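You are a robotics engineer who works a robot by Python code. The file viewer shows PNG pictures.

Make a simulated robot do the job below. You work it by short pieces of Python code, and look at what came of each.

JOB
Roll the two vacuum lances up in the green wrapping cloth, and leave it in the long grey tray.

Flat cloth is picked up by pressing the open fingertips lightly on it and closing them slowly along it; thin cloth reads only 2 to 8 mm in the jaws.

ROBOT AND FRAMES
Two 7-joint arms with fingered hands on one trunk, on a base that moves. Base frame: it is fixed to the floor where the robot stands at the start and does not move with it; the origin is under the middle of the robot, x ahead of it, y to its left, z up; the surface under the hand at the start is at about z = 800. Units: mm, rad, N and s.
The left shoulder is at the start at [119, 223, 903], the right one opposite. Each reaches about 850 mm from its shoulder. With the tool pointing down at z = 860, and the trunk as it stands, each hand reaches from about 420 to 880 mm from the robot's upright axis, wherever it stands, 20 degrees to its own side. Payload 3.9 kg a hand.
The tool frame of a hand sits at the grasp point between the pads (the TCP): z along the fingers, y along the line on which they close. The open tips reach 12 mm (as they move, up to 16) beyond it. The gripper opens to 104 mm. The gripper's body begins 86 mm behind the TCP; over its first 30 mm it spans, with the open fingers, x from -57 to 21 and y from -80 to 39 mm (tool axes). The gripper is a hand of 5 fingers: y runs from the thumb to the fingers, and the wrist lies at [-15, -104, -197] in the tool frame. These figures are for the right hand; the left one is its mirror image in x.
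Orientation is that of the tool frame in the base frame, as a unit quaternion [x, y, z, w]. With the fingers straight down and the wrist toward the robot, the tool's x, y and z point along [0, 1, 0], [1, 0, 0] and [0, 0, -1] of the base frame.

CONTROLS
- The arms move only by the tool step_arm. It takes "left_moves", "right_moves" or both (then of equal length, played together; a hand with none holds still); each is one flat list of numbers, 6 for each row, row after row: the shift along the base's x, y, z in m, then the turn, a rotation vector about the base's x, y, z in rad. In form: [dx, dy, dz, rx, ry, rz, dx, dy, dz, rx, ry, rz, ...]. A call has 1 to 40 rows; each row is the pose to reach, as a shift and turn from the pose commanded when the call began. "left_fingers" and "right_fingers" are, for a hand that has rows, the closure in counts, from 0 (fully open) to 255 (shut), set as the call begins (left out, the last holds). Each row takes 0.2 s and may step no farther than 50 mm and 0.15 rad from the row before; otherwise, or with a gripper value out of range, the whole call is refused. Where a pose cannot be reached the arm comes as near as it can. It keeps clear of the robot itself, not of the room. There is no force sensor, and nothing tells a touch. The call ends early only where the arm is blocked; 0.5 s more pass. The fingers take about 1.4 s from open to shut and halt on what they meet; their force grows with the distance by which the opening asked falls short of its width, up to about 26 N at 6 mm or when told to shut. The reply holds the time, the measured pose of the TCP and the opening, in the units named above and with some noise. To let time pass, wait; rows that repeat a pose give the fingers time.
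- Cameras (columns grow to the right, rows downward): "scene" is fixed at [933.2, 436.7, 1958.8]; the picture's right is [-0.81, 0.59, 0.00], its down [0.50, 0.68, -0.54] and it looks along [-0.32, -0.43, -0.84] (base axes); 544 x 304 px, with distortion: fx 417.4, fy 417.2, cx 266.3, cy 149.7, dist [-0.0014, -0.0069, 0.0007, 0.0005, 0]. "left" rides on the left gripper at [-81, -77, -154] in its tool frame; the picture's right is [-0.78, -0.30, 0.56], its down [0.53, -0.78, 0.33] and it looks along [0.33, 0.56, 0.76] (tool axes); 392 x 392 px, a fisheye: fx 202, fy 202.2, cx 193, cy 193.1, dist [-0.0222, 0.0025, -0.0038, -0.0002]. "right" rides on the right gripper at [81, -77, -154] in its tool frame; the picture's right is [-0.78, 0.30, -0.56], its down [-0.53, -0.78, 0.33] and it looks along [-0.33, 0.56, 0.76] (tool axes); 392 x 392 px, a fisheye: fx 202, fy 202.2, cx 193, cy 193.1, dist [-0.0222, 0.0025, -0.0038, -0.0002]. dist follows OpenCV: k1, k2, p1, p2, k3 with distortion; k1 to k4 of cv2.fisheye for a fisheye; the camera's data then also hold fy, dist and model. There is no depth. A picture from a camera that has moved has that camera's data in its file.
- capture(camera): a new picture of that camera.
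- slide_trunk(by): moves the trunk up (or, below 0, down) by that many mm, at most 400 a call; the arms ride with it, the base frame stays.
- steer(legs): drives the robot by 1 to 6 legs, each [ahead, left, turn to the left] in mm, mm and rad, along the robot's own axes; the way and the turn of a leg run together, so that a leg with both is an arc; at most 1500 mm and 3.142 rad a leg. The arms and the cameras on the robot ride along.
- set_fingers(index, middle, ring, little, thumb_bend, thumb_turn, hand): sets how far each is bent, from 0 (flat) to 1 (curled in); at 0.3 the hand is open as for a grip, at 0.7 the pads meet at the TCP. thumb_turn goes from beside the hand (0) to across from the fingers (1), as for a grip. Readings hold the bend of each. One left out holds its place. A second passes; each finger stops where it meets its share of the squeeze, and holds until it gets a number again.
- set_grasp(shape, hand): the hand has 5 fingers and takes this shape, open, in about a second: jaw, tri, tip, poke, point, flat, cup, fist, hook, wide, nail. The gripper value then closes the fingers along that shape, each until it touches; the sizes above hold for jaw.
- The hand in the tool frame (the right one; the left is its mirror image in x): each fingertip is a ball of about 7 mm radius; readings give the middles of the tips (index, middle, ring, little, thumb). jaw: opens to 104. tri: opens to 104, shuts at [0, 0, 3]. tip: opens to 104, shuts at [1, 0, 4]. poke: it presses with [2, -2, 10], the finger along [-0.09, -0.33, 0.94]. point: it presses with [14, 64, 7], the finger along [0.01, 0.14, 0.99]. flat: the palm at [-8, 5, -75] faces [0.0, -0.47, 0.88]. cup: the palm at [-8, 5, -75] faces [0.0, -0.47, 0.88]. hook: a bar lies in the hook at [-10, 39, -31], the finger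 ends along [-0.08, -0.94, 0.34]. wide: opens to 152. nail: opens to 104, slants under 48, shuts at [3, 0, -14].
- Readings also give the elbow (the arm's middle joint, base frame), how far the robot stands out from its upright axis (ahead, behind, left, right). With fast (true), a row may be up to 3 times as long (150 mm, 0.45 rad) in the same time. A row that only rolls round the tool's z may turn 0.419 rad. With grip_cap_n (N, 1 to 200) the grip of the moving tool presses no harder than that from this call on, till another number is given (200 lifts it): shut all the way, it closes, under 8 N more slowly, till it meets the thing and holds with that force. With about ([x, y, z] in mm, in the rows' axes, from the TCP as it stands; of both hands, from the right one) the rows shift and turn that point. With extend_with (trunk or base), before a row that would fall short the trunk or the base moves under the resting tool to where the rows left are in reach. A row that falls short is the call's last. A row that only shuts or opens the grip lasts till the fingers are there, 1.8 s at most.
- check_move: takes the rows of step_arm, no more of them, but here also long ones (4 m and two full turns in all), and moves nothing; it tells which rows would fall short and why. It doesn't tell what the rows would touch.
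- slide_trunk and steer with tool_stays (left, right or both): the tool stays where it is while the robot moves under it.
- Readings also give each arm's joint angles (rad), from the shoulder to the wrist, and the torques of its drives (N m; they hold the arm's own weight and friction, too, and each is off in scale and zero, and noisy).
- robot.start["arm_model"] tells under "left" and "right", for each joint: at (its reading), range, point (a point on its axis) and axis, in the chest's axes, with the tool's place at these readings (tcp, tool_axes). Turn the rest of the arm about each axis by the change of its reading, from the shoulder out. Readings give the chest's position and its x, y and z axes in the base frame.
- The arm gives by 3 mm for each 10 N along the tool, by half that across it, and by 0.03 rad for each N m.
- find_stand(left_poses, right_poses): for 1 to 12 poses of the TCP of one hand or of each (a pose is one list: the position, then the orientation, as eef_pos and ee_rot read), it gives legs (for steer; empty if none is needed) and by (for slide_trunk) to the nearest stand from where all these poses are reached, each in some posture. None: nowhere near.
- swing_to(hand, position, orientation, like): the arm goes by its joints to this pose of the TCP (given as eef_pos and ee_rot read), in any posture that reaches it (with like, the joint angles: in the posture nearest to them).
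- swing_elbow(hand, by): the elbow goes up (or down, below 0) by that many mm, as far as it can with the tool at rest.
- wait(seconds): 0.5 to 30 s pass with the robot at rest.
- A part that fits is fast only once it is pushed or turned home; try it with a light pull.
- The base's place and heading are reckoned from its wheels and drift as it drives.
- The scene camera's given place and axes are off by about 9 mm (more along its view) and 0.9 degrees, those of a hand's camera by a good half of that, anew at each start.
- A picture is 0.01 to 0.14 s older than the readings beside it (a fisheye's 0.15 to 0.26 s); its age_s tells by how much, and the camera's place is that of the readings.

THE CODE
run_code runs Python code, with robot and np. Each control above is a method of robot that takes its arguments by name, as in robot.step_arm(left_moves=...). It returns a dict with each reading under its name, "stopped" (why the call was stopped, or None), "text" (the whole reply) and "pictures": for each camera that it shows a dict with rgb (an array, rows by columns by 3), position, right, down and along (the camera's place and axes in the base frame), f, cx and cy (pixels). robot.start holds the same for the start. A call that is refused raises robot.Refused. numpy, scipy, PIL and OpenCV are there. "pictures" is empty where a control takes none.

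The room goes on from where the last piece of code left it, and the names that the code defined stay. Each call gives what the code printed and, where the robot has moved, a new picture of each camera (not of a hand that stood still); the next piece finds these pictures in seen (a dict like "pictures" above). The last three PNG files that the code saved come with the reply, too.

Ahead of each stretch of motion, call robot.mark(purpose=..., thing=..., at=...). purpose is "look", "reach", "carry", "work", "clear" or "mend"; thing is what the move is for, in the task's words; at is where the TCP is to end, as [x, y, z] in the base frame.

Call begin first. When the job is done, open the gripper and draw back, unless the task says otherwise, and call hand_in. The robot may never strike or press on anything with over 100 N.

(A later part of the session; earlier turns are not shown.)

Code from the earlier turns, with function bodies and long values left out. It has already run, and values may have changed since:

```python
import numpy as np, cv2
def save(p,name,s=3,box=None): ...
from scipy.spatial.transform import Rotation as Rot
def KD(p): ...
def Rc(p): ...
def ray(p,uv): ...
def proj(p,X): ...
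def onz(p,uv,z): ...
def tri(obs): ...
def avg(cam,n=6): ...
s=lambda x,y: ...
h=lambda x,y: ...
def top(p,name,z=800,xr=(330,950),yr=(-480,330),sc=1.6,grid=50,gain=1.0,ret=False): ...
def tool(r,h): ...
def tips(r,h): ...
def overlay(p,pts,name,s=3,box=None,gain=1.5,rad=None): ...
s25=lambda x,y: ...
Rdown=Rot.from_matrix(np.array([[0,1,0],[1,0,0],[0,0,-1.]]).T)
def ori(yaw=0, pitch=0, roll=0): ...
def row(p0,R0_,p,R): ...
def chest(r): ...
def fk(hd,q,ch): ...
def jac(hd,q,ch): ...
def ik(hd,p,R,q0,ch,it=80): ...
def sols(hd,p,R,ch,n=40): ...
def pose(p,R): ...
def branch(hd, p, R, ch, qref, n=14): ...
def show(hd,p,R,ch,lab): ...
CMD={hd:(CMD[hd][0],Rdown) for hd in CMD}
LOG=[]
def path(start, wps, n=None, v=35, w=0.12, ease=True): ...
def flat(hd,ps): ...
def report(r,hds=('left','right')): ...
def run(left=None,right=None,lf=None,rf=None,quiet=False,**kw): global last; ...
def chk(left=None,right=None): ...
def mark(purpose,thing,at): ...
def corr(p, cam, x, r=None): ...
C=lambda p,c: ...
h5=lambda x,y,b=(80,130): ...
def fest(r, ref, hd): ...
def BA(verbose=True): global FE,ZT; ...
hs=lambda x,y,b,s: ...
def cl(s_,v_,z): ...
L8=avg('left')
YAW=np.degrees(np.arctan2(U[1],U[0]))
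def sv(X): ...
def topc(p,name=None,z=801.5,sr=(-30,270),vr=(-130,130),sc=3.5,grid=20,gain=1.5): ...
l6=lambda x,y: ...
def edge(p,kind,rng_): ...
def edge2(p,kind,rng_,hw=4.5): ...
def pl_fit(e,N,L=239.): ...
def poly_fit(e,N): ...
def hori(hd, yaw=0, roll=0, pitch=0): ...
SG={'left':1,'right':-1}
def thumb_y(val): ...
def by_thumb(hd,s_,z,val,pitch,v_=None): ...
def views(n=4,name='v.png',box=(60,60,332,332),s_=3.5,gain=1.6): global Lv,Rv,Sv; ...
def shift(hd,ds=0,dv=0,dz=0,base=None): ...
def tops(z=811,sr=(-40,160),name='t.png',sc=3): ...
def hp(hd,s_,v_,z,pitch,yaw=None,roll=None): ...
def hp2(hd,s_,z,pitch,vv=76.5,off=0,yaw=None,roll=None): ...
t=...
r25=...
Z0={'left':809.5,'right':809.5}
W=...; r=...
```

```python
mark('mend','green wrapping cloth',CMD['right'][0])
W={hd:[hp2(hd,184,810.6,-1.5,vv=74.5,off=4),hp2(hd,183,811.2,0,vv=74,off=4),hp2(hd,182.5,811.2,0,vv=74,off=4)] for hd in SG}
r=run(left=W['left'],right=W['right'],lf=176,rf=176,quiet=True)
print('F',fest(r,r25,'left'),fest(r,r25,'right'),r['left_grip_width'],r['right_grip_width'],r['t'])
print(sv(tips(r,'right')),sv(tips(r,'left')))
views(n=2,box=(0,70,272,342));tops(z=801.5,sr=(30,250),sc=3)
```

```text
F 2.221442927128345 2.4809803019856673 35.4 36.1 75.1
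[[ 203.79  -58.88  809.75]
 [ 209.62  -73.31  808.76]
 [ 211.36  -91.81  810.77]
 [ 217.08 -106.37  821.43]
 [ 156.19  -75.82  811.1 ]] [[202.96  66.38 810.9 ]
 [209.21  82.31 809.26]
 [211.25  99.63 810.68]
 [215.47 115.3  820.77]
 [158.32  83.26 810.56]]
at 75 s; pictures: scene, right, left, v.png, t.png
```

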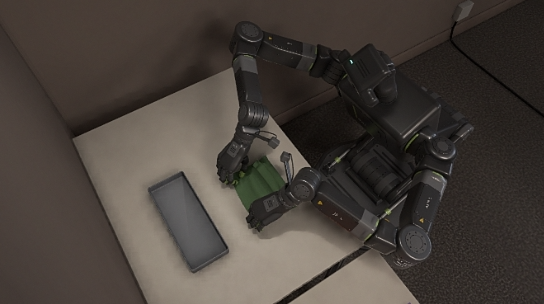

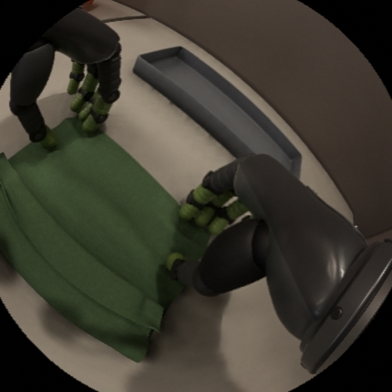

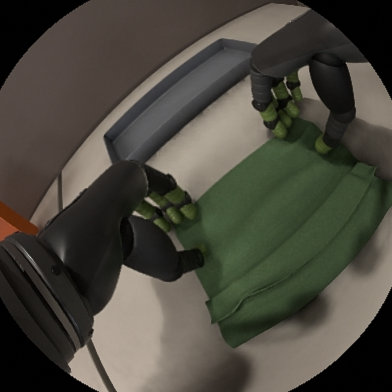

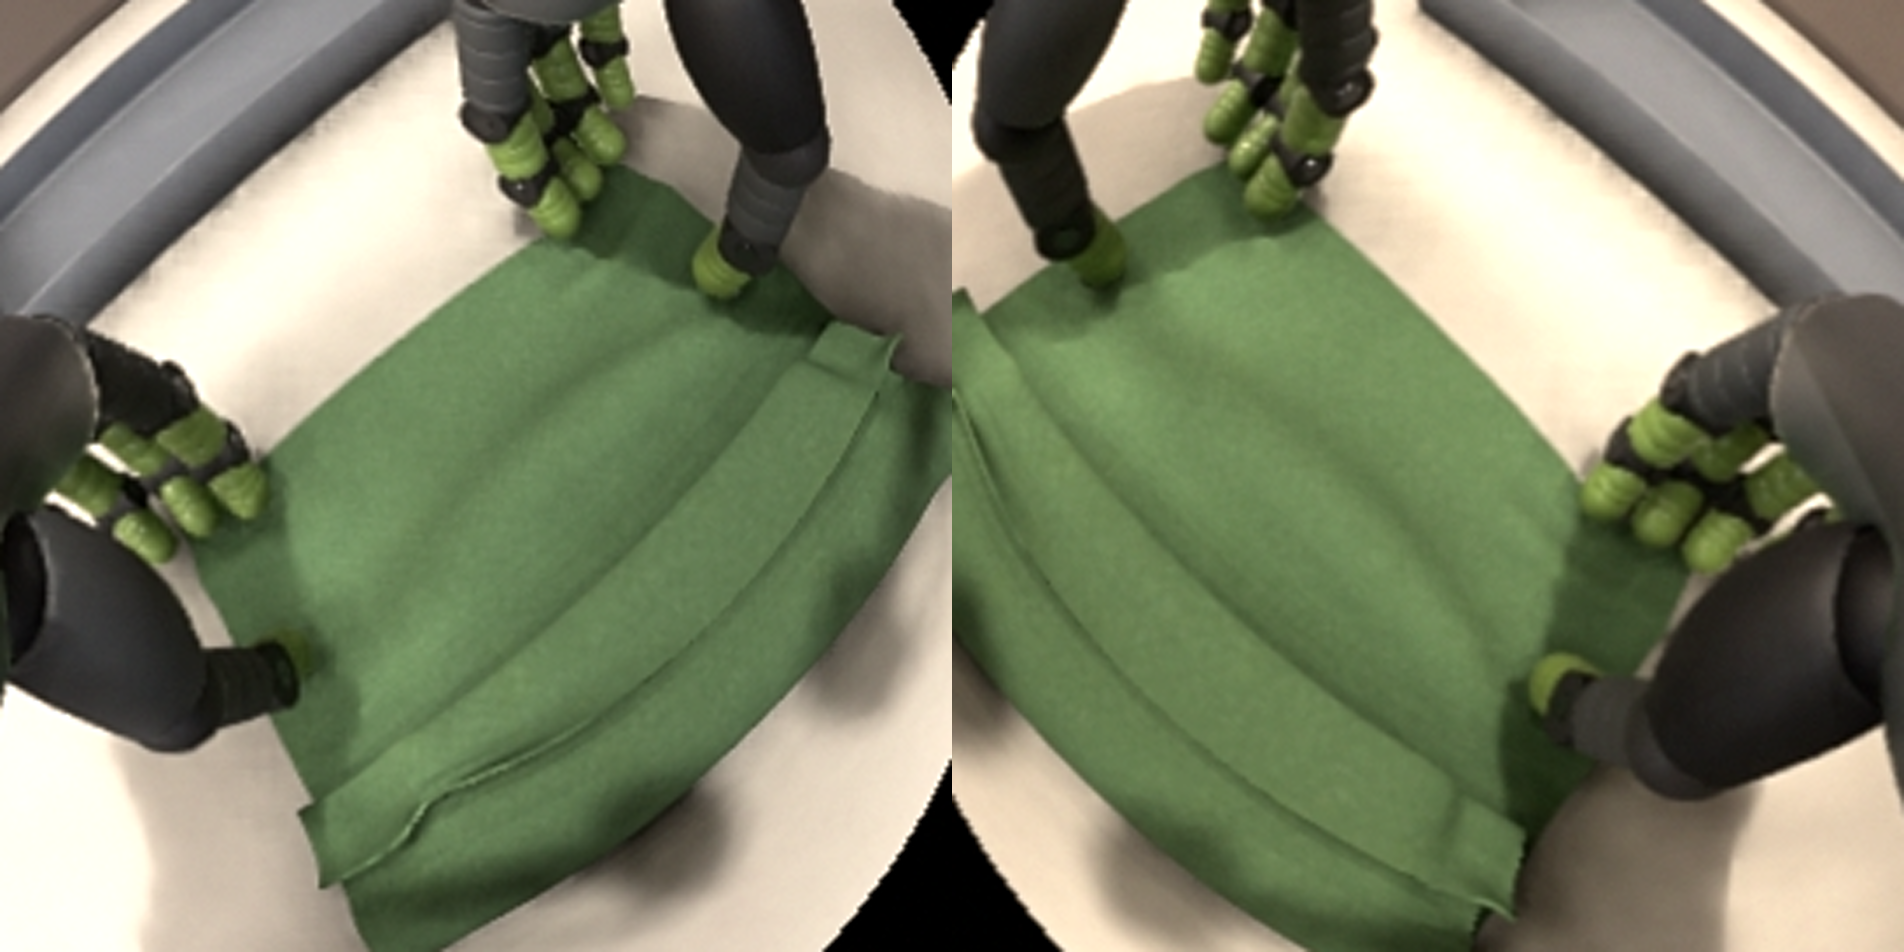

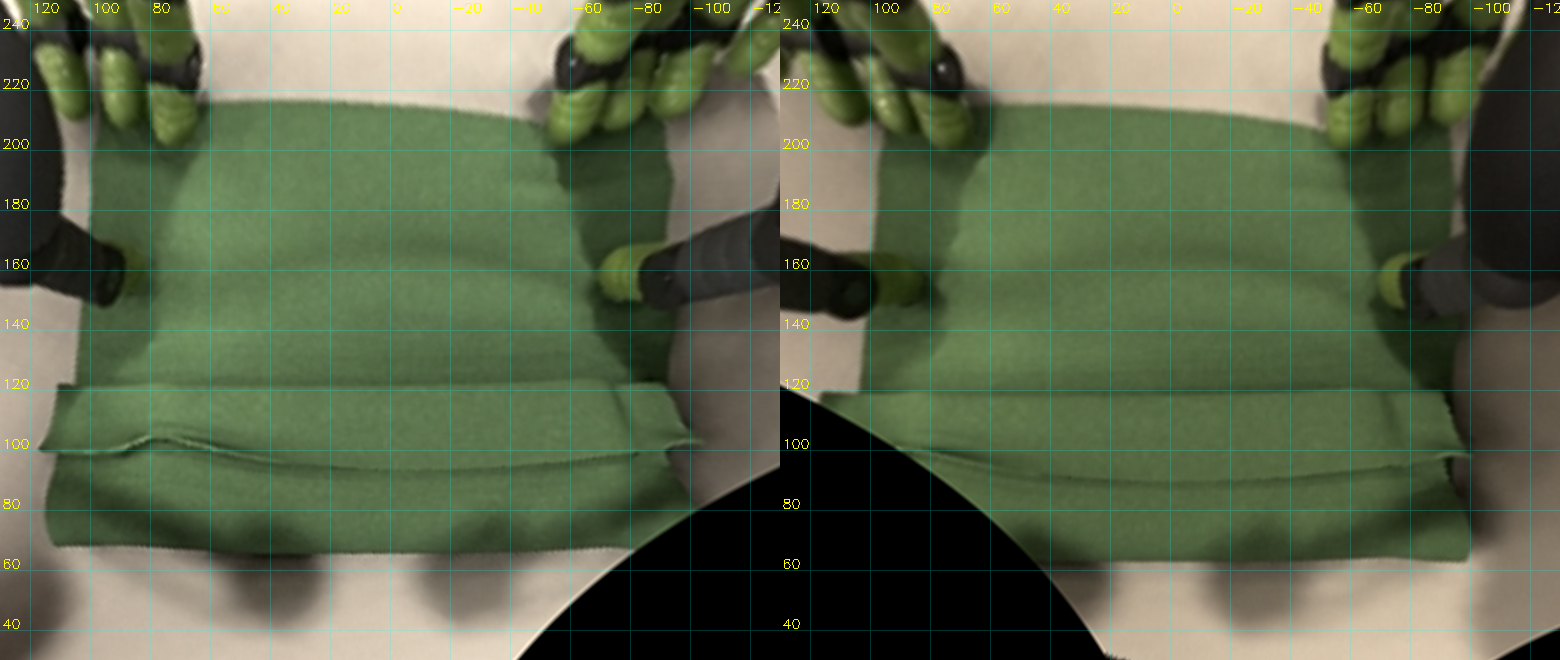

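```python
for r_ in LOG[-17:]:
    s_=''
    for hd in SG:
        T=np.array(r_[hd+'_fingertips']);Wd=sv(tips(r_,hd))
        s_+=' | %s w %.0f i(%.0f,%.1f) m(%.0f,%.1f) t(%.0f,%.1f) zi %.1f zm %.1f zt %.1f b %s'%(hd[0],r_[hd+'_grip_width'],T[0,1],T[0,2],T[1,1],T[1,2],T[4,1],T[4,2],Wd[0,2],Wd[1,2],Wd[4,2],[r_[hd+'_bend'][i] for i in(0,1,4)])
    print(r_['t'],s_)
```

```text
45.9  | l w 3 i(8,4.1) m(8,3.5) t(-8,1.5) zi 809.9 zm 809.2 zt 810.4 b [0.69, 0.69, 0.69] | r w 3 i(7,4.8) m(8,3.9) t(-8,3.2) zi 808.7 zm 808.3 zt 808.3 b [0.69, 0.69, 0.69]
47.1  | l w 25 i(17,3.9) m(17,4.9) t(-22,3.5) zi 811.4 zm 809.2 zt 807.5 b [0.62, 0.62, 0.58] | r w 24 i(17,4.1) m(17,3.5) t(-21,2.2) zi 812.4 zm 811.6 zt 810.0 b [0.62, 0.62, 0.59]
48.2  | l w 41 i(26,3.7) m(26,3.7) t(-30,3.7) zi 813.1 zm 811.8 zt 807.2 b [0.55, 0.55, 0.51] | r w 42 i(26,3.8) m(26,4.1) t(-32,2.6) zi 815.1 zm 813.4 zt 810.3 b [0.55, 0.56, 0.52]
49.8  | l w 34 i(22,4.5) m(24,3.1) t(-24,2.7) zi 809.7 zm 809.4 zt 808.9 b [0.58, 0.58, 0.58] | r w 32 i(23,4.7) m(23,3.9) t(-23,3.3) zi 809.8 zm 808.8 zt 808.7 b [0.57, 0.58, 0.58]
51.1  | l w 21 i(11,2.0) m(13,0.3) t(-3,-2.0) zi 810.0 zm 810.3 zt 813.1 b [0.7, 0.68, 0.83] | r w 18 i(10,1.8) m(12,1.8) t(-2,-2.2) zi 810.9 zm 809.4 zt 813.9 b [0.7, 0.68, 0.81]
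52.0  | l w 9 i(11,4.3) m(9,2.9) t(-4,-0.3) zi 808.1 zm 807.8 zt 811.2 b [0.68, 0.69, 0.68] | r w 11 i(9,3.1) m(9,3.2) t(-7,0.8) zi 810.3 zm 808.7 zt 811.0 b [0.7, 0.7, 0.66]
53.6  | l w 1 i(6,3.0) m(7,2.9) t(-0,0.0) zi 809.6 zm 807.9 zt 811.0 b [0.7, 0.7, 0.71] | r w 3 i(8,3.9) m(6,2.8) t(-3,0.5) zi 807.9 zm 807.7 zt 810.0 b [0.69, 0.71, 0.69]
55.7  | l w 0 i(6,3.5) m(7,4.0) t(-2,0.3) zi 834.2 zm 831.9 zt 836.5 b [0.7, 0.7, 0.72] | r w 0 i(8,4.4) m(5,1.5) t(-2,1.5) zi 831.8 zm 832.9 zt 834.1 b [0.68, 0.71, 0.71]
58.5  | l w 0 i(6,3.5) m(7,4.0) t(-2,0.3) zi 837.6 zm 834.3 zt 841.1 b [0.7, 0.7, 0.72] | r w 0 i(8,4.7) m(5,1.5) t(-2,1.5) zi 836.1 zm 837.2 zt 840.6 b [0.68, 0.71, 0.71]
61.1  | l w 0 i(6,3.5) m(7,4.0) t(-2,0.3) zi 833.3 zm 829.0 zt 837.9 b [0.7, 0.69, 0.72] | r w 0 i(8,4.5) m(5,1.5) t(-2,0.7) zi 830.0 zm 830.7 zt 837.0 b [0.68, 0.71, 0.71]
66.5  | l w 23 i(18,3.9) m(18,3.5) t(-19,2.4) zi 824.1 zm 820.4 zt 843.7 b [0.62, 0.61, 0.62] | r w 22 i(18,3.5) m(18,4.2) t(-20,2.9) zi 824.2 zm 820.2 zt 843.9 b [0.61, 0.61, 0.62]
69.8  | l w 28 i(22,4.7) m(21,4.1) t(-22,2.4) zi 821.7 zm 820.7 zt 821.8 b [0.59, 0.59, 0.6] | r w 26 i(21,3.9) m(22,3.9) t(-22,3.7) zi 821.2 zm 819.6 zt 819.0 b [0.59, 0.59, 0.6]
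71.0  | l w 28 i(22,4.7) m(21,4.1) t(-22,2.4) zi 809.8 zm 808.8 zt 809.8 b [0.59, 0.59, 0.6] | r w 26 i(21,3.9) m(22,3.9) t(-22,3.7) zi 812.7 zm 811.1 zt 810.5 b [0.59, 0.59, 0.6]
71.7  | l w 28 i(22,4.7) m(21,4.1) t(-22,2.4) zi 809.6 zm 808.6 zt 809.7 b [0.59, 0.59, 0.6] | r w 28 i(21,3.9) m(22,3.9) t(-22,3.7) zi 812.3 zm 810.7 zt 810.1 b [0.59, 0.59, 0.59]
72.6  | l w 17 i(11,1.9) m(12,0.8) t(-1,-2.4) zi 809.0 zm 808.5 zt 812.3 b [0.68, 0.69, 0.8] | r w 14 i(10,2.0) m(9,1.3) t(3,-4.1) zi 808.8 zm 808.0 zt 814.1 b [0.7, 0.7, 0.76]
73.6  | l w 8 i(7,3.0) m(8,2.0) t(1,-0.8) zi 810.6 zm 810.0 zt 813.5 b [0.7, 0.7, 0.74] | r w 9 i(9,3.6) m(9,2.0) t(-7,1.6) zi 808.2 zm 808.3 zt 808.8 b [0.7, 0.7, 0.67]
75.1  | l w 35 i(23,3.0) m(25,2.9) t(-24,2.6) zi 810.9 zm 809.3 zt 810.6 b [0.58, 0.56, 0.57] | r w 36 i(23,4.1) m(26,3.5) t(-27,2.0) zi 809.7 zm 808.8 zt 811.1 b [0.57, 0.57, 0.55]
at 75 s; pictures: none, as the robot has not moved
```

```python
mark('mend','green wrapping cloth',CMD['right'][0])
S2={'left':182.0,'right':175.0}
W={'left':[hp2('left',182.5,813.5,-1.5,vv=74,off=3),hp2('left',182,814.5,-2.6,vv=74,off=2),hp2('left',182,811.5,-2.6,vv=74,off=2),hp2('left',182,809.3,-2.6,vv=74,off=2)],
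   'right':[hp2('right',182,815,-1.5,vv=74,off=4),hp2('right',175.5,815.5,-2.6,vv=74,off=4),hp2('right',175,812,-2.6,vv=74,off=4),hp2('right',175,809.3,-2.6,vv=74,off=4)]}
r=run(left=W['left'],right=W['right'],quiet=True)
print('F',fest(r,r25,'left'),fest(r,r25,'right'),r['left_grip_width'],r['right_grip_width'],r['t'])
print(sv(tips(r,'right')),sv(tips(r,'left')))
views(n=2,box=(0,70,272,342))
```

```text
F 3.9627483828984786 6.996115699815991 32.9 31.6 76.8
[[ 197.52  -59.9   811.14]
 [ 200.58  -76.06  809.64]
 [ 204.91  -92.85  812.64]
 [ 210.41 -106.71  822.68]
 [ 152.2   -74.87  810.42]] [[202.33  65.2  812.88]
 [206.14  82.02 810.41]
 [211.88  98.83 812.52]
 [216.04 113.27 823.38]
 [157.76  82.1  810.47]]
at 77 s; pictures: scene, right, left, v.png
```

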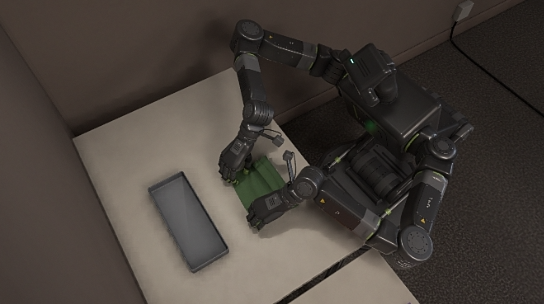

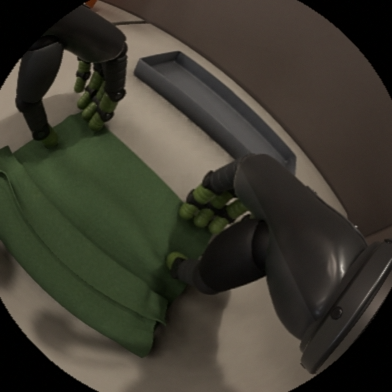

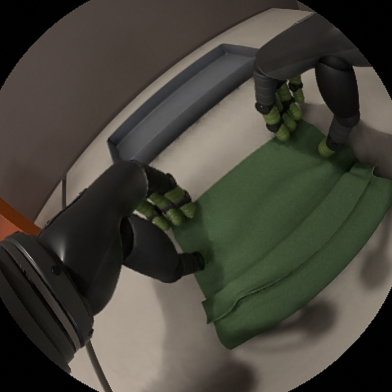

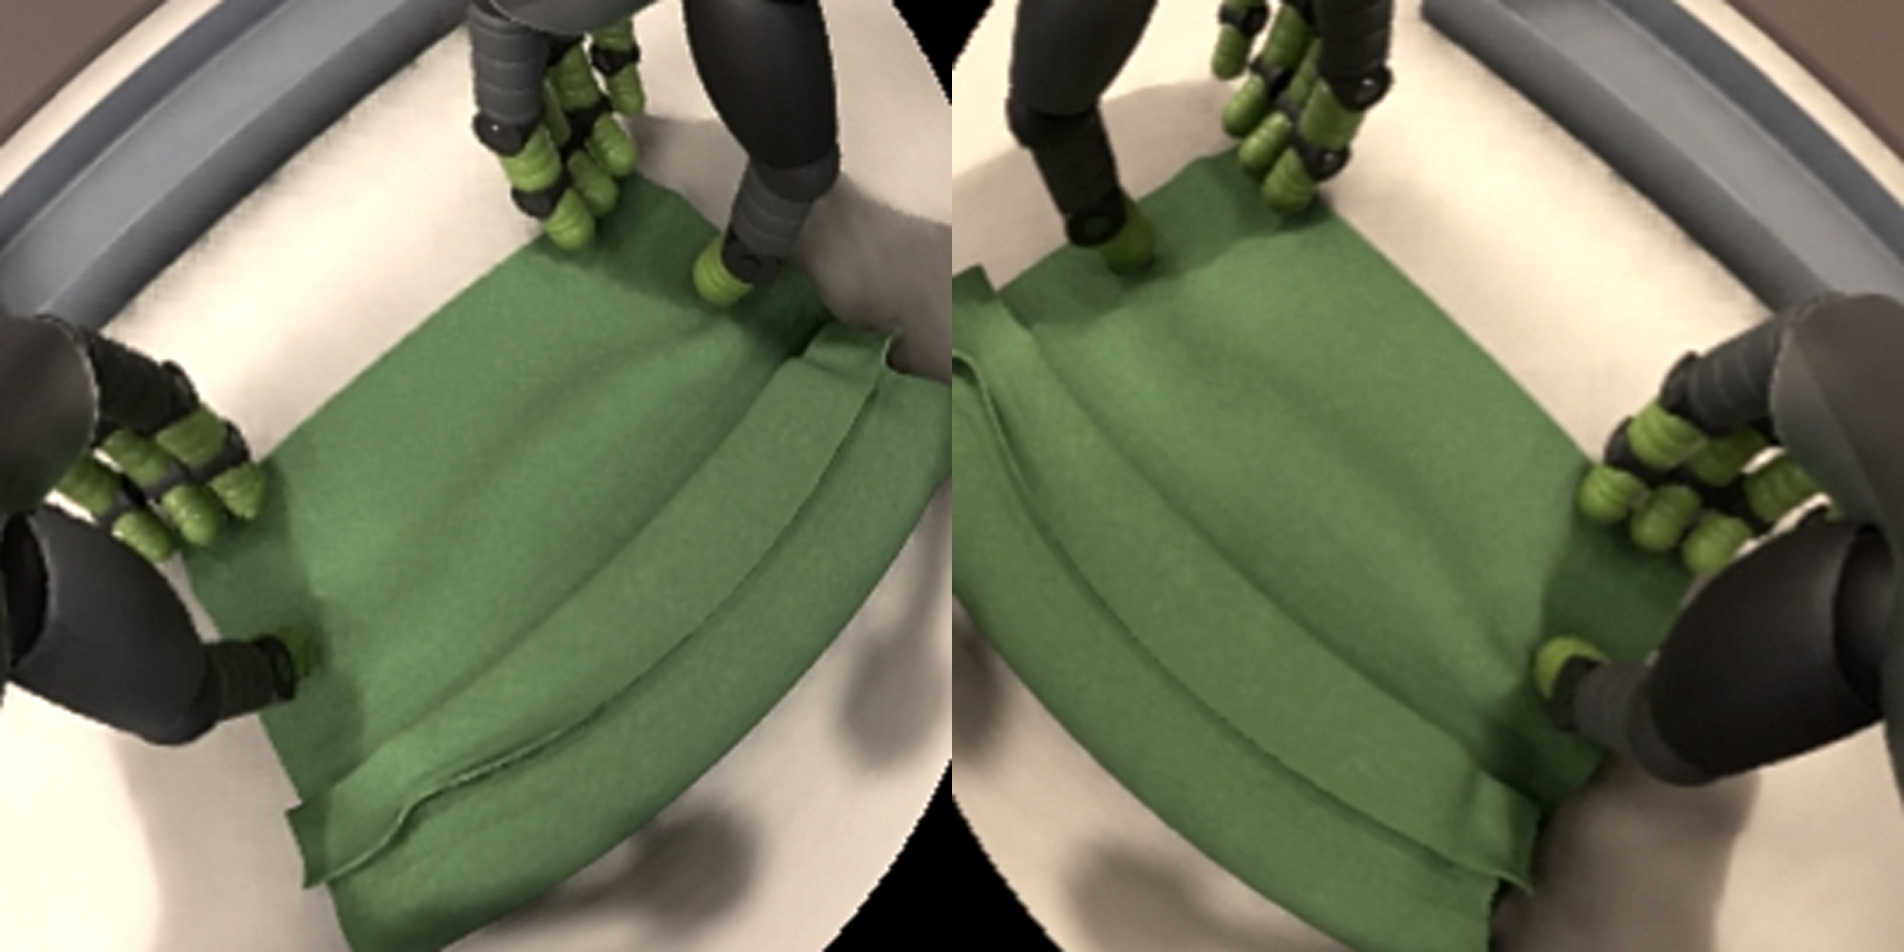

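```python
mark('reach','green wrapping cloth',CMD['right'][0])
N=9;W={'left':[],'right':[]}
for i in range(N):
    u=min(1,(i+1)/6)
    W['left'].append(hp2('left',182-4*u,808.8-0.6*u,-2.6-4*u,vv=74+1.5*u,off=2))
    W['right'].append(hp2('right',175+1*u,809.6-0.6*u,-2.6-4*u,vv=74+1.5*u,off=4))
r=run(left=W['left'],right=W['right'],lf=255,rf=255,grip_cap_n=5);r27=r
print('F',fest(r,r25,'left'),fest(r,r25,'right'))
print(sv(tips(r,'right')),sv(tips(r,'left')))
views(n=2,box=(0,70,272,342))
```

```text
t 79.0 stopped None
left pos [621.   36.4 815. ] err [-2.15 -0.5   6.8 ] roterr [-0.34 -0.04  0.23] grip 0.0 
   q [2.023, 0.559, -1.339, 1.822, 1.096, -1.309, 1.005] tau [11.26, -0.74, 4.4, -1.13, -0.14, -0.06, -0.2] elbow [406.5, 376.8, 926.6]
   tips [[-6.1, 1.2, 2.7], [11.1, 1.2, 4.9], [28.3, -0.1, 0.6], [43.2, 0.9, -13.0], [1.1, -6.0, 3.4]] bend [0.71, 0.71, 0.72, 0.72, 0.7, 1.0]
right pos [ 610.4 -110.6  813.7] err [1.41 0.84 4.7 ] roterr [ 0.15 -0.16  0.13] grip 0.0 
   q [2.414, 0.74, -1.813, 1.957, -1.918, 1.094, -1.913] tau [11.01, -1.24, 4.45, -1.76, -0.3, 0.1, -0.2] elbow [353.5, -429.4, 1008.7]
   tips [[6.1, 3.8, 3.9], [-10.3, 1.5, 3.9], [-27.6, 0.4, 0.9], [-41.5, 0.8, -12.7], [1.1, -8.7, 2.9]] bend [0.7, 0.71, 0.72, 0.72, 0.7, 1.0]
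F 7.091077698490266 5.621406114686363
[[ 179.93  -63.37  810.77]
 [ 181.59  -79.77  809.18]
 [ 184.34  -97.09  810.64]
 [ 186.75 -111.88  823.03]
 [ 168.93  -71.15  809.92]] [[175.9   70.36 812.97]
 [180.07  86.8  809.36]
 [182.37 104.22 812.03]
 [185.52 119.9  824.37]
 [170.65  78.85 810.86]]
at 79 s; pictures: scene, right, left, v.png
```

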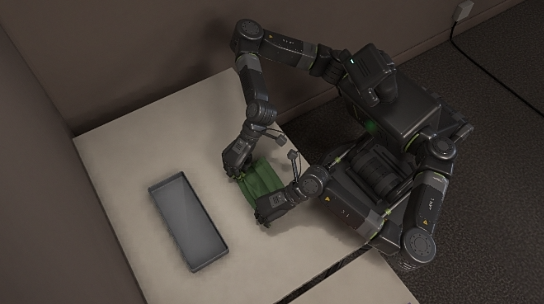

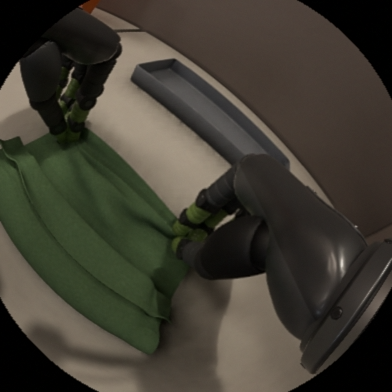

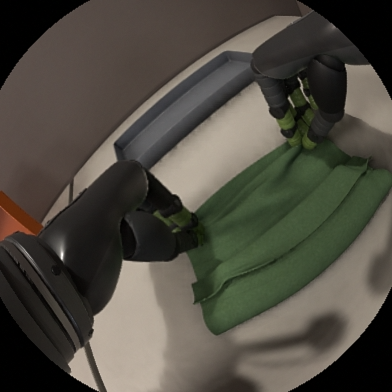

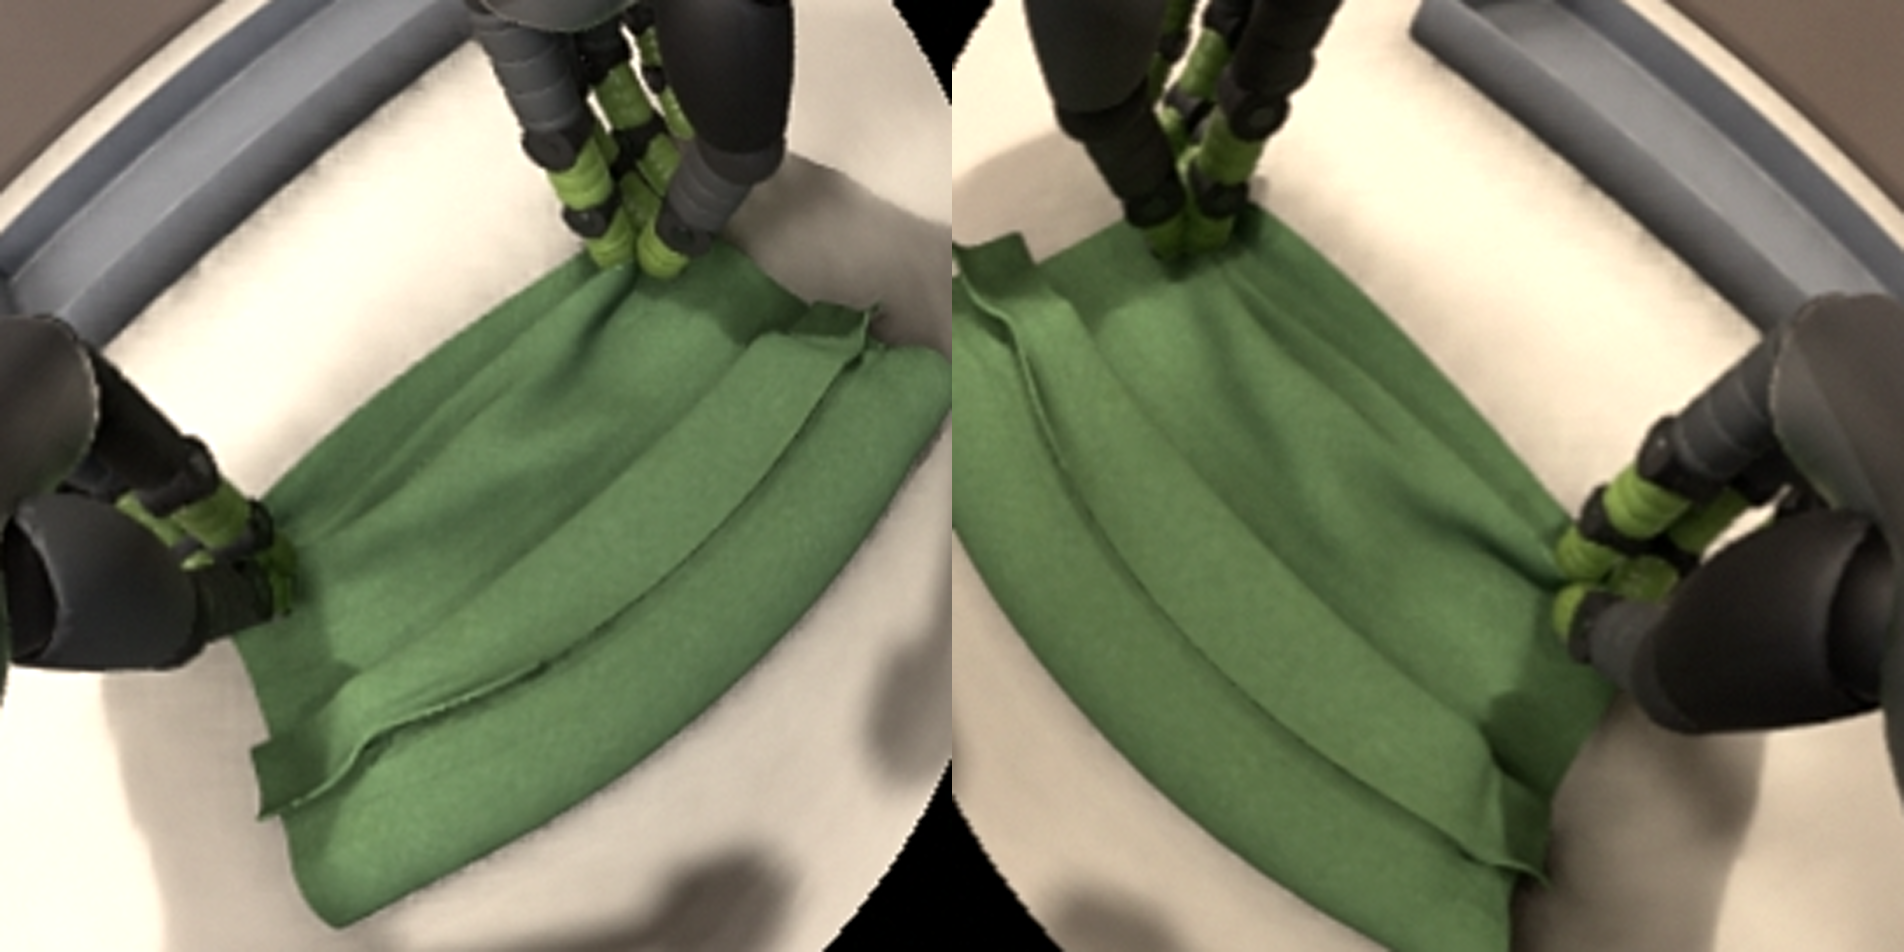

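```python
mark('work','green wrapping cloth',hp2('right',168,835,-6.6,vv=76.5,off=4)[0])
W={}
for hd,of,s0 in(('left',2,177),('right',4,176)):
    W[hd]=[hp2(hd,s0,810,-6.6,vv=75.5,off=of)]*2+path(hp2(hd,s0,810,-6.6,vv=75.5,off=of),[hp2(hd,s0-2,822,-6.6,vv=76,off=of),hp2(hd,168,836,-6.6,vv=76.5,off=4)],n=6)
r=run(left=W['left'],right=W['right'],lf=255,rf=255,grip_cap_n=200);r28=r
views(n=2,box=(0,70,272,342));tops(z=812,sr=(30,250),sc=3)
```

```text
t 81.1 stopped None
left pos [613.6  41.7 836.9] err [0.17 0.99 0.9 ] roterr [-0.13  0.25  0.13] grip 0.0 
   q [2.089, 0.572, -1.33, 1.84, 1.162, -1.344, 1.007] tau [14.88, -0.21, 8.4, -0.91, -0.62, 0.47, -0.11] elbow [403.4, 382.2, 939.4]
   tips [[-4.7, -1.9, 2.7], [9.8, 0.9, 4.1], [28.3, -0.1, 0.6], [43.2, 0.9, -13.0], [1.0, 0.3, 1.9]] bend [0.72, 0.71, 0.72, 0.72, 0.7, 1.0]
right pos [ 602.2 -112.2  836.3] err [ 1.26 -0.42  0.3 ] roterr [-0.01 -0.01 -0.03] grip 0.0 
   q [2.464, 0.75, -1.778, 1.967, -1.854, 1.141, -1.937] tau [14.06, -1.63, 6.99, -2.55, -0.59, -0.45, -0.11] elbow [346.6, -431.3, 1016.9]
   tips [[6.5, 2.9, 4.2], [-12.5, 0.2, 4.0], [-27.6, 0.4, 0.9], [-41.5, 0.8, -12.7], [1.2, -7.8, 3.0]] bend [0.69, 0.72, 0.72, 0.72, 0.7, 1.0]
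at 81 s; pictures: scene, right, left, v.png, t.png
```

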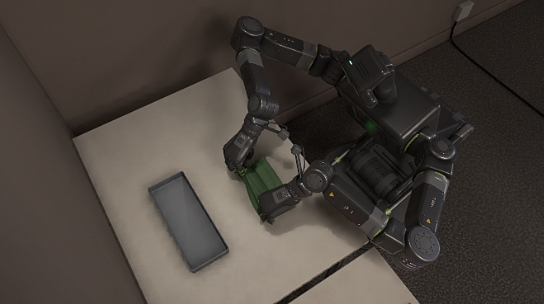

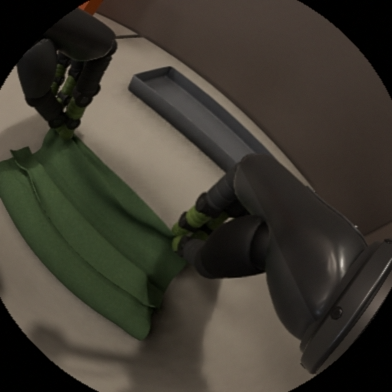

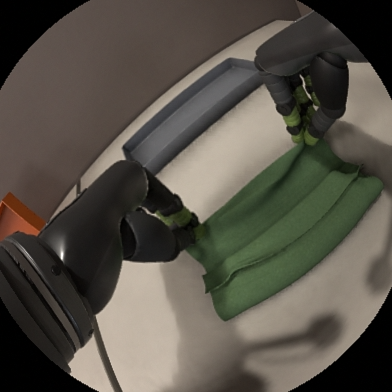

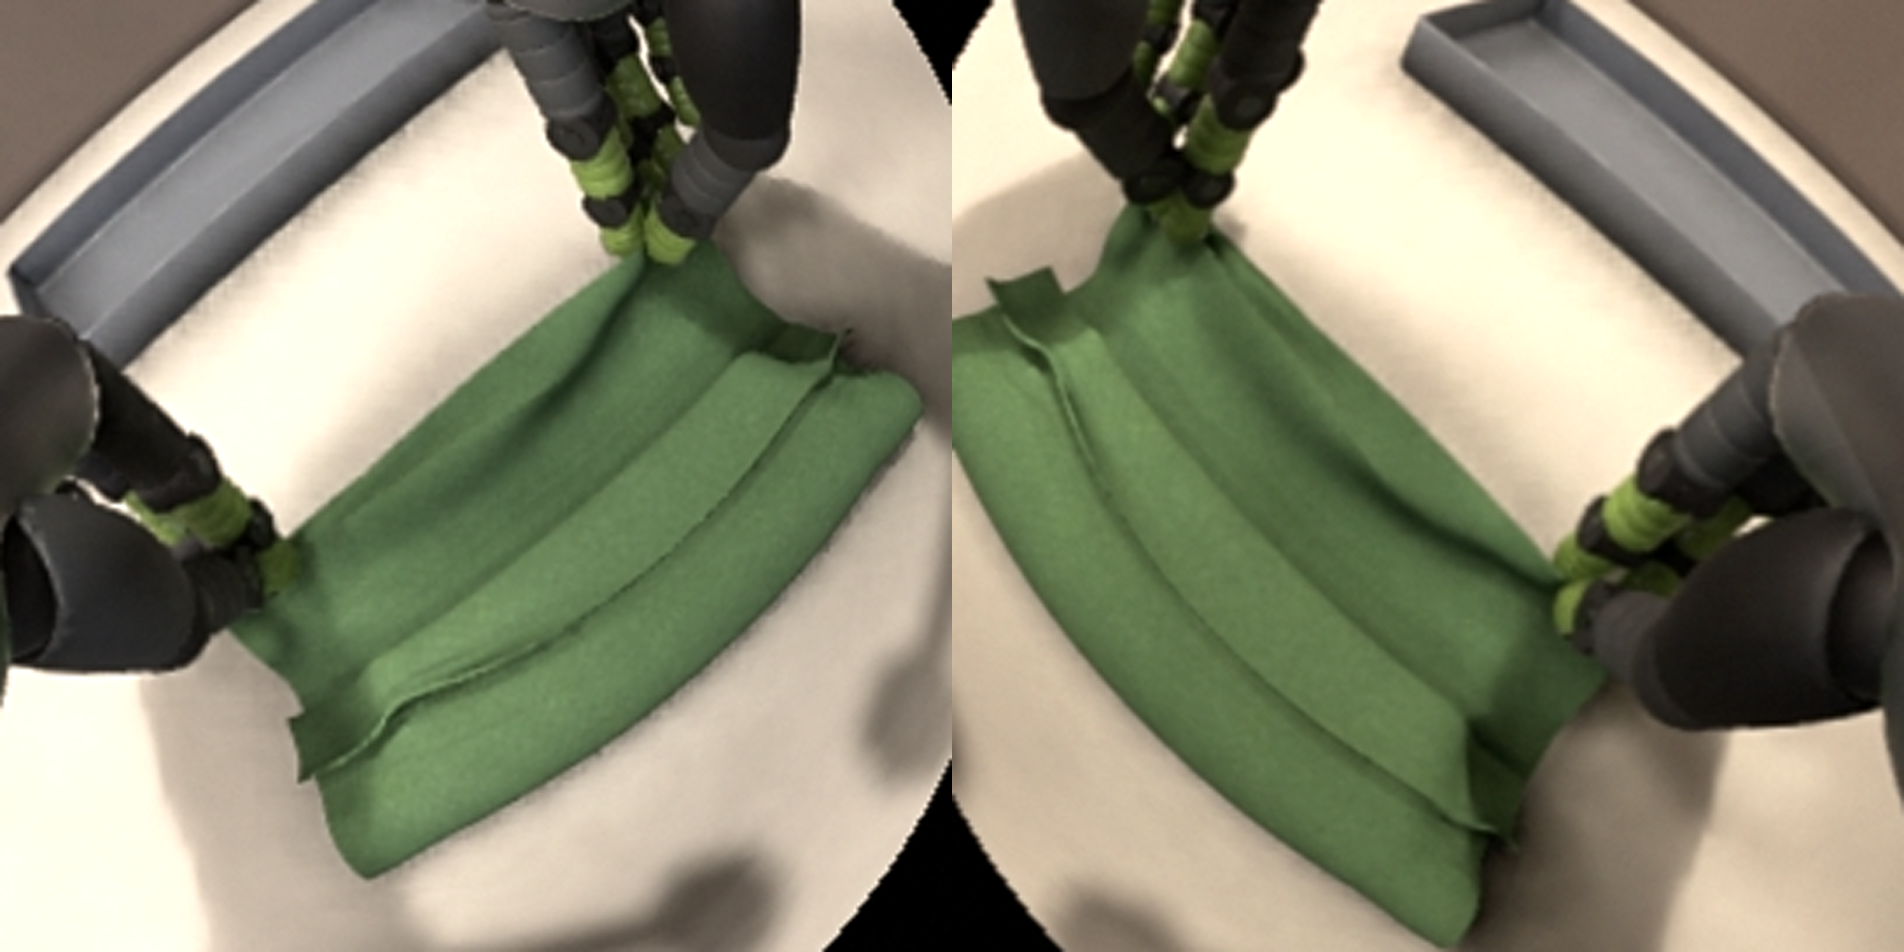

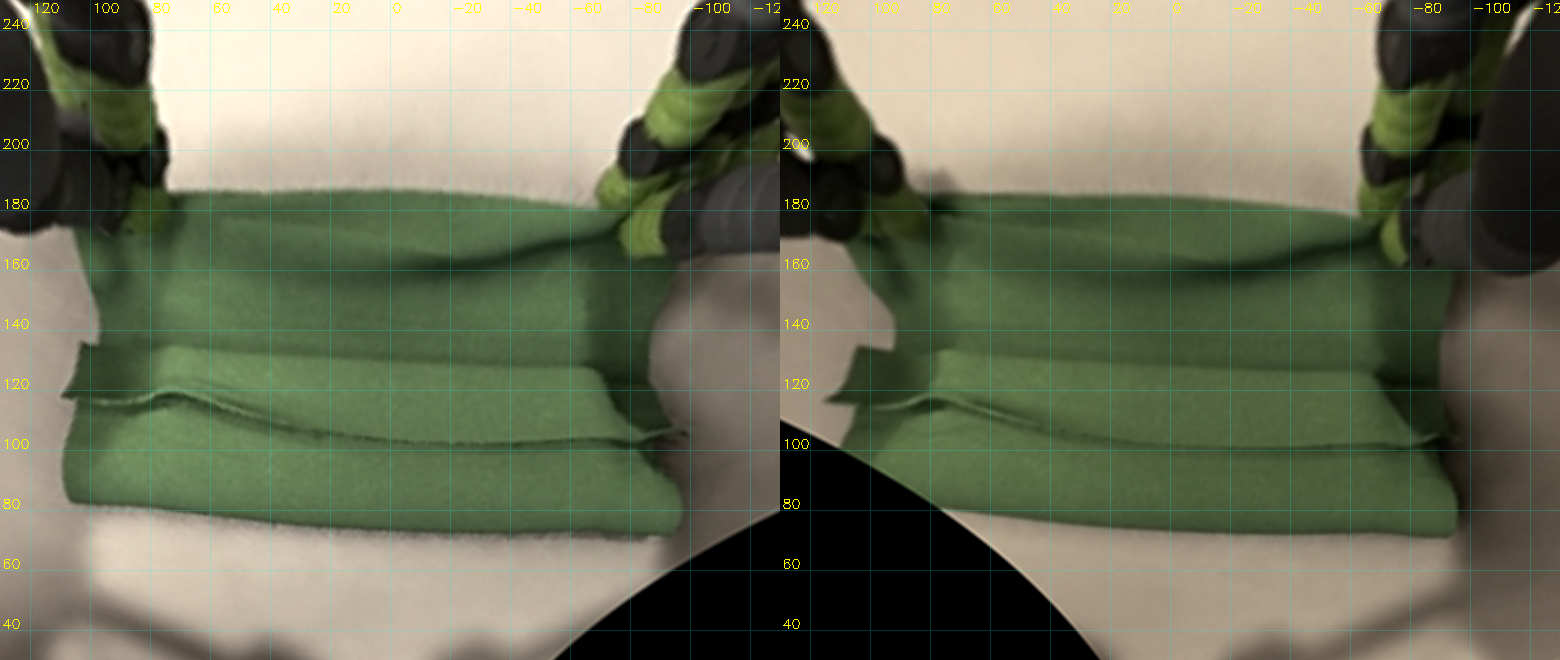

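```python
FT=np.array([-12,106,-24.])   # guess for the flat fingertips
def flat_pose(hd,s_,v_,z,pitch=-28,yaw=0,roll=0,ft=None):
    R=hori(hd,yaw,roll,pitch); f=np.array(FT if ft is None else ft,float)*[(1 if hd=='right' else -1),1,1]
    return (cl(s_,v_,z)-R.apply(f),R)
ch=chest(r28)
for hd in SG:
  for s0 in (100,150,200,300):
    for yw in (0,-15):
        p,R=flat_pose(hd,s0,5,824,yaw=yw)
        o=branch(hd,p,R,ch,r28[hd+'_joint angles'],n=8)
        if o:
            pts=fk(hd,o[0][0],ch)[2]; print(hd,s0,yw,o[0][0],'elbow',o[0][1].round(),'wrist',pts[5].round(),round(o[0][2],2))
        else: print(hd,s0,yw,None)
for hd in SG:
    f=robot.find_stand(**{hd+'_poses':[pose(*flat_pose(hd,s0,5,824)) for s0 in(70,150,230,310)]});print(hd,f['text'])
    f=robot.find_stand(**{hd+'_poses':[pose(*flat_pose(hd,s0,5,824)) for s0 in(120,230,310)]});print(hd,f['text'])
```

```text
left 100 0 [ 2.4   0.01 -1.92  2.37  0.78 -1.8   2.33] elbow [ 423.  211. 1031.] wrist [273.  -4. 878.] 0.15
left 100 -15 [ 2.43 -0.14 -1.89  2.2   0.98 -1.85  2.56] elbow [ 413.  160. 1039.] wrist [275. -59. 881.] 0.15
left 150 0 [ 2.64 -0.04 -2.14  2.25  0.82 -1.44  2.43] elbow [ 384.  194. 1096.] wrist [323.  -8. 878.] 0.27
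left 150 -15 [ 2.18 -0.01 -1.78  2.08  0.71 -1.93  2.25] elbow [443. 203. 965.] wrist [324. -63. 881.] 0.08
left 200 0 [ 1.99  0.23 -1.67  2.11  0.43 -1.73  1.75] elbow [445. 281. 907.] wrist [373. -12. 878.] 0.27
left 200 -15 [ 2.43 -0.06 -2.01  1.95  0.87 -1.59  2.36] elbow [ 418.  188. 1039.] wrist [374. -67. 881.] 0.34
left 300 0 [ 1.96  0.23 -1.63  1.78  0.41 -1.45  1.58] elbow [445. 281. 896.] wrist [473. -21. 878.] 0.56
left 300 -15 [ 2.15  0.04 -1.83  1.62  0.62 -1.52  1.96] elbow [446. 217. 954.] wrist [474. -75. 881.] 0.44
right 100 0 [ 2.62 -0.03 -2.06  2.42 -2.17  1.7  -0.55] elbow [ 388. -192. 1091.] wrist [273. -10. 878.] 0.09
right 100 -15 [ 2.56 -0.13 -1.98  2.24 -1.99  1.8  -0.41] elbow [ 394. -161. 1075.] wrist [283.  44. 881.] 0.21
right 150 0 [ 2.34  0.19 -1.95  2.32 -2.41  1.81 -0.9 ] elbow [ 428. -265. 1012.] wrist [323. -14. 878.] 0.19
right 150 -15 [ 2.68 -0.13 -2.14  2.15 -2.01  1.55 -0.46] elbow [ 374. -162. 1103.] wrist [333.  40. 881.] 0.27
right 200 0 [ 2.32  0.26 -1.97  2.19 -2.49  1.67 -1.03] elbow [ 426. -289. 1004.] wrist [373. -18. 878.] 0.32
right 200 -15 [ 2.58 -0.04 -2.16  2.03 -2.13  1.53 -0.61] elbow [ 396. -192. 1081.] wrist [383.  36. 881.] 0.36
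right 300 0 [ 2.39  0.26 -2.12  1.89 -2.49  1.33 -1.11] elbow [ 420. -288. 1022.] wrist [472. -26. 878.] 0.38
right 300 -15 [ 2.3   0.13 -2.01  1.73 -2.39  1.52 -0.99] elbow [ 434. -247. 1000.] wrist [482.  27. 881.] 0.47
left legs: []
by: 0.0
left legs: []
by: 0.0
right legs: []
by: 0.0
right legs: []
by: 0.0
at 81 s; pictures: scene
```

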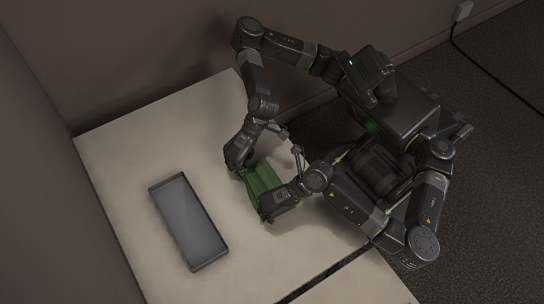

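```python
Ll=C(L8,'left')
for uv in [(95,605),(245,1092),(270,1092),(330,910)]: print('box',onz(Ll,h(*uv),840).round(),onz(Ll,h(*uv),800).round())
def lookpose(s_,v_,z,yaw,pitch):
    R=Rot.from_euler('z',YAW-yaw,degrees=True)*Rot.from_euler('y',pitch,degrees=True)*Rdown
    return (cl(s_,v_,z),R)
def camof(pz,hd='left'):
    p,R=pz; sg=-1 if hd=='left' else 1
    q=dict(Lv if hd=='left' else Rv); q['position']=p+R.apply([81*sg,-77,-154])
    q['right']=R.apply([-0.78,0.30*sg,-0.56*sg]);q['down']=R.apply([-0.53*sg,-0.78,0.33]);q['along']=R.apply([-0.33*sg,0.56,0.76]);return q
for a in [(170,185,850,75,-40),(190,180,845,60,-40),(200,190,845,70,-35),(210,175,840,60,-35)]:
    pz=lookpose(*a);q=camof(pz)
    o=branch('left',pz[0],pz[1],ch,r28['left_joint angles'],n=8)
    print(a,'cam',sv(q['position']).round(),'wrist',(pz[0]+pz[1].apply([15,-104,-197])).round(),[(o[0][0],o[0][1].round(),round(o[0][2],2))] if o else None)
    print('   px',proj(q,[cl(s_,v_,812) for s_,v_ in((60,105),(130,105),(230,105),(100,-95),(230,-95))]).round().tolist())
```

```text
box [1763.  474.  840.] [2011.  518.  800.]
box [707. 666. 840.] [765. 745. 800.]
box [673. 625. 840.] [725. 696. 800.]
box [656. 420. 840.] [705. 454. 800.]
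(170, 185, 850, 75, -40) cam [ 51. 317. 918.] wrist [602. 350. 934.] [(array([ 1.92,  0.94, -1.38,  1.46,  2.7 , -0.95, -1.23]), array([330., 479., 893.]), np.float64(0.16))]
   px [[308.0, 172.0], [257.0, 198.0], [197.0, 226.0], [273.0, 141.0], [225.0, 170.0]]
(190, 180, 845, 60, -40) cam [ 41. 276. 913.] wrist [569. 331. 929.] None
   px [[344.0, 170.0], [283.0, 192.0], [218.0, 212.0], [311.0, 121.0], [257.0, 148.0]]
(200, 190, 845, 70, -35) cam [ 72. 305. 927.] wrist [616. 342. 947.] [(array([ 1.9 ,  0.88, -1.3 ,  1.39,  2.5 , -0.95, -1.07]), array([345., 465., 890.]), np.float64(0.37))]
   px [[333.0, 154.0], [279.0, 178.0], [213.0, 206.0], [289.0, 117.0], [237.0, 146.0]]
(210, 175, 840, 60, -35) cam [ 64. 266. 922.] wrist [592. 317. 942.] [(array([ 1.87,  0.91, -1.29,  1.54,  2.29, -0.72, -0.82]), array([337., 472., 884.]), np.float64(0.58))]
   px [[360.0, 162.0], [295.0, 183.0], [222.0, 204.0], [314.0, 107.0], [257.0, 134.0]]
at 81 s; pictures: none, as the robot has not moved
```

```python
mark('mend','green wrapping cloth',hp2('right',196,811,2,vv=76,off=4)[0])
W={hd:path(CMD[hd],[hp2(hd,174,820,-2,vv=76.5,off=4),hp2(hd,177,811.3,2,vv=76,off=4)],n=6) for hd in SG}
r=run(left=W['left'],right=W['right'],quiet=True)
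print('F',fest(r,r25,'left'),fest(r,r25,'right'),r['left_eef_pos'],r['right_eef_pos'])
W={hd:[hp2(hd,177+18*u,811.5+0.5*u,2,vv=76+2*u,off=4) for u in(0.1,0.3,0.55,0.8,1,1)] for hd in SG}
r=run(left=W['left'],right=W['right'],lf=176,rf=176,quiet=True)
print('F',fest(r,r25,'left'),fest(r,r25,'right'),r['left_grip_width'],r['right_grip_width'],r['t'])
print(sv(tips(r,'right')),sv(tips(r,'left')))
views(n=2,box=(0,70,272,342));tops(z=801.5,sr=(30,250),sc=3)
```

```text
F 1.615141848804404 3.0173895213368622 [622.2, 40.1, 813.4] [611.1, -110.1, 813.9]
F 3.747962272560806 6.778014860759026 33.8 34.7 84.8
[[ 217.97  -61.55  810.23]
 [ 223.94  -77.38  808.1 ]
 [ 225.29  -94.39  810.61]
 [ 232.24 -108.95  820.93]
 [ 172.54  -78.43  811.97]] [[216.93  71.23 808.96]
 [221.88  87.41 806.86]
 [225.73 105.27 809.19]
 [231.1  120.33 820.86]
 [171.22  87.99 809.99]]
at 85 s; pictures: scene, right, left, v.png, t.png
```

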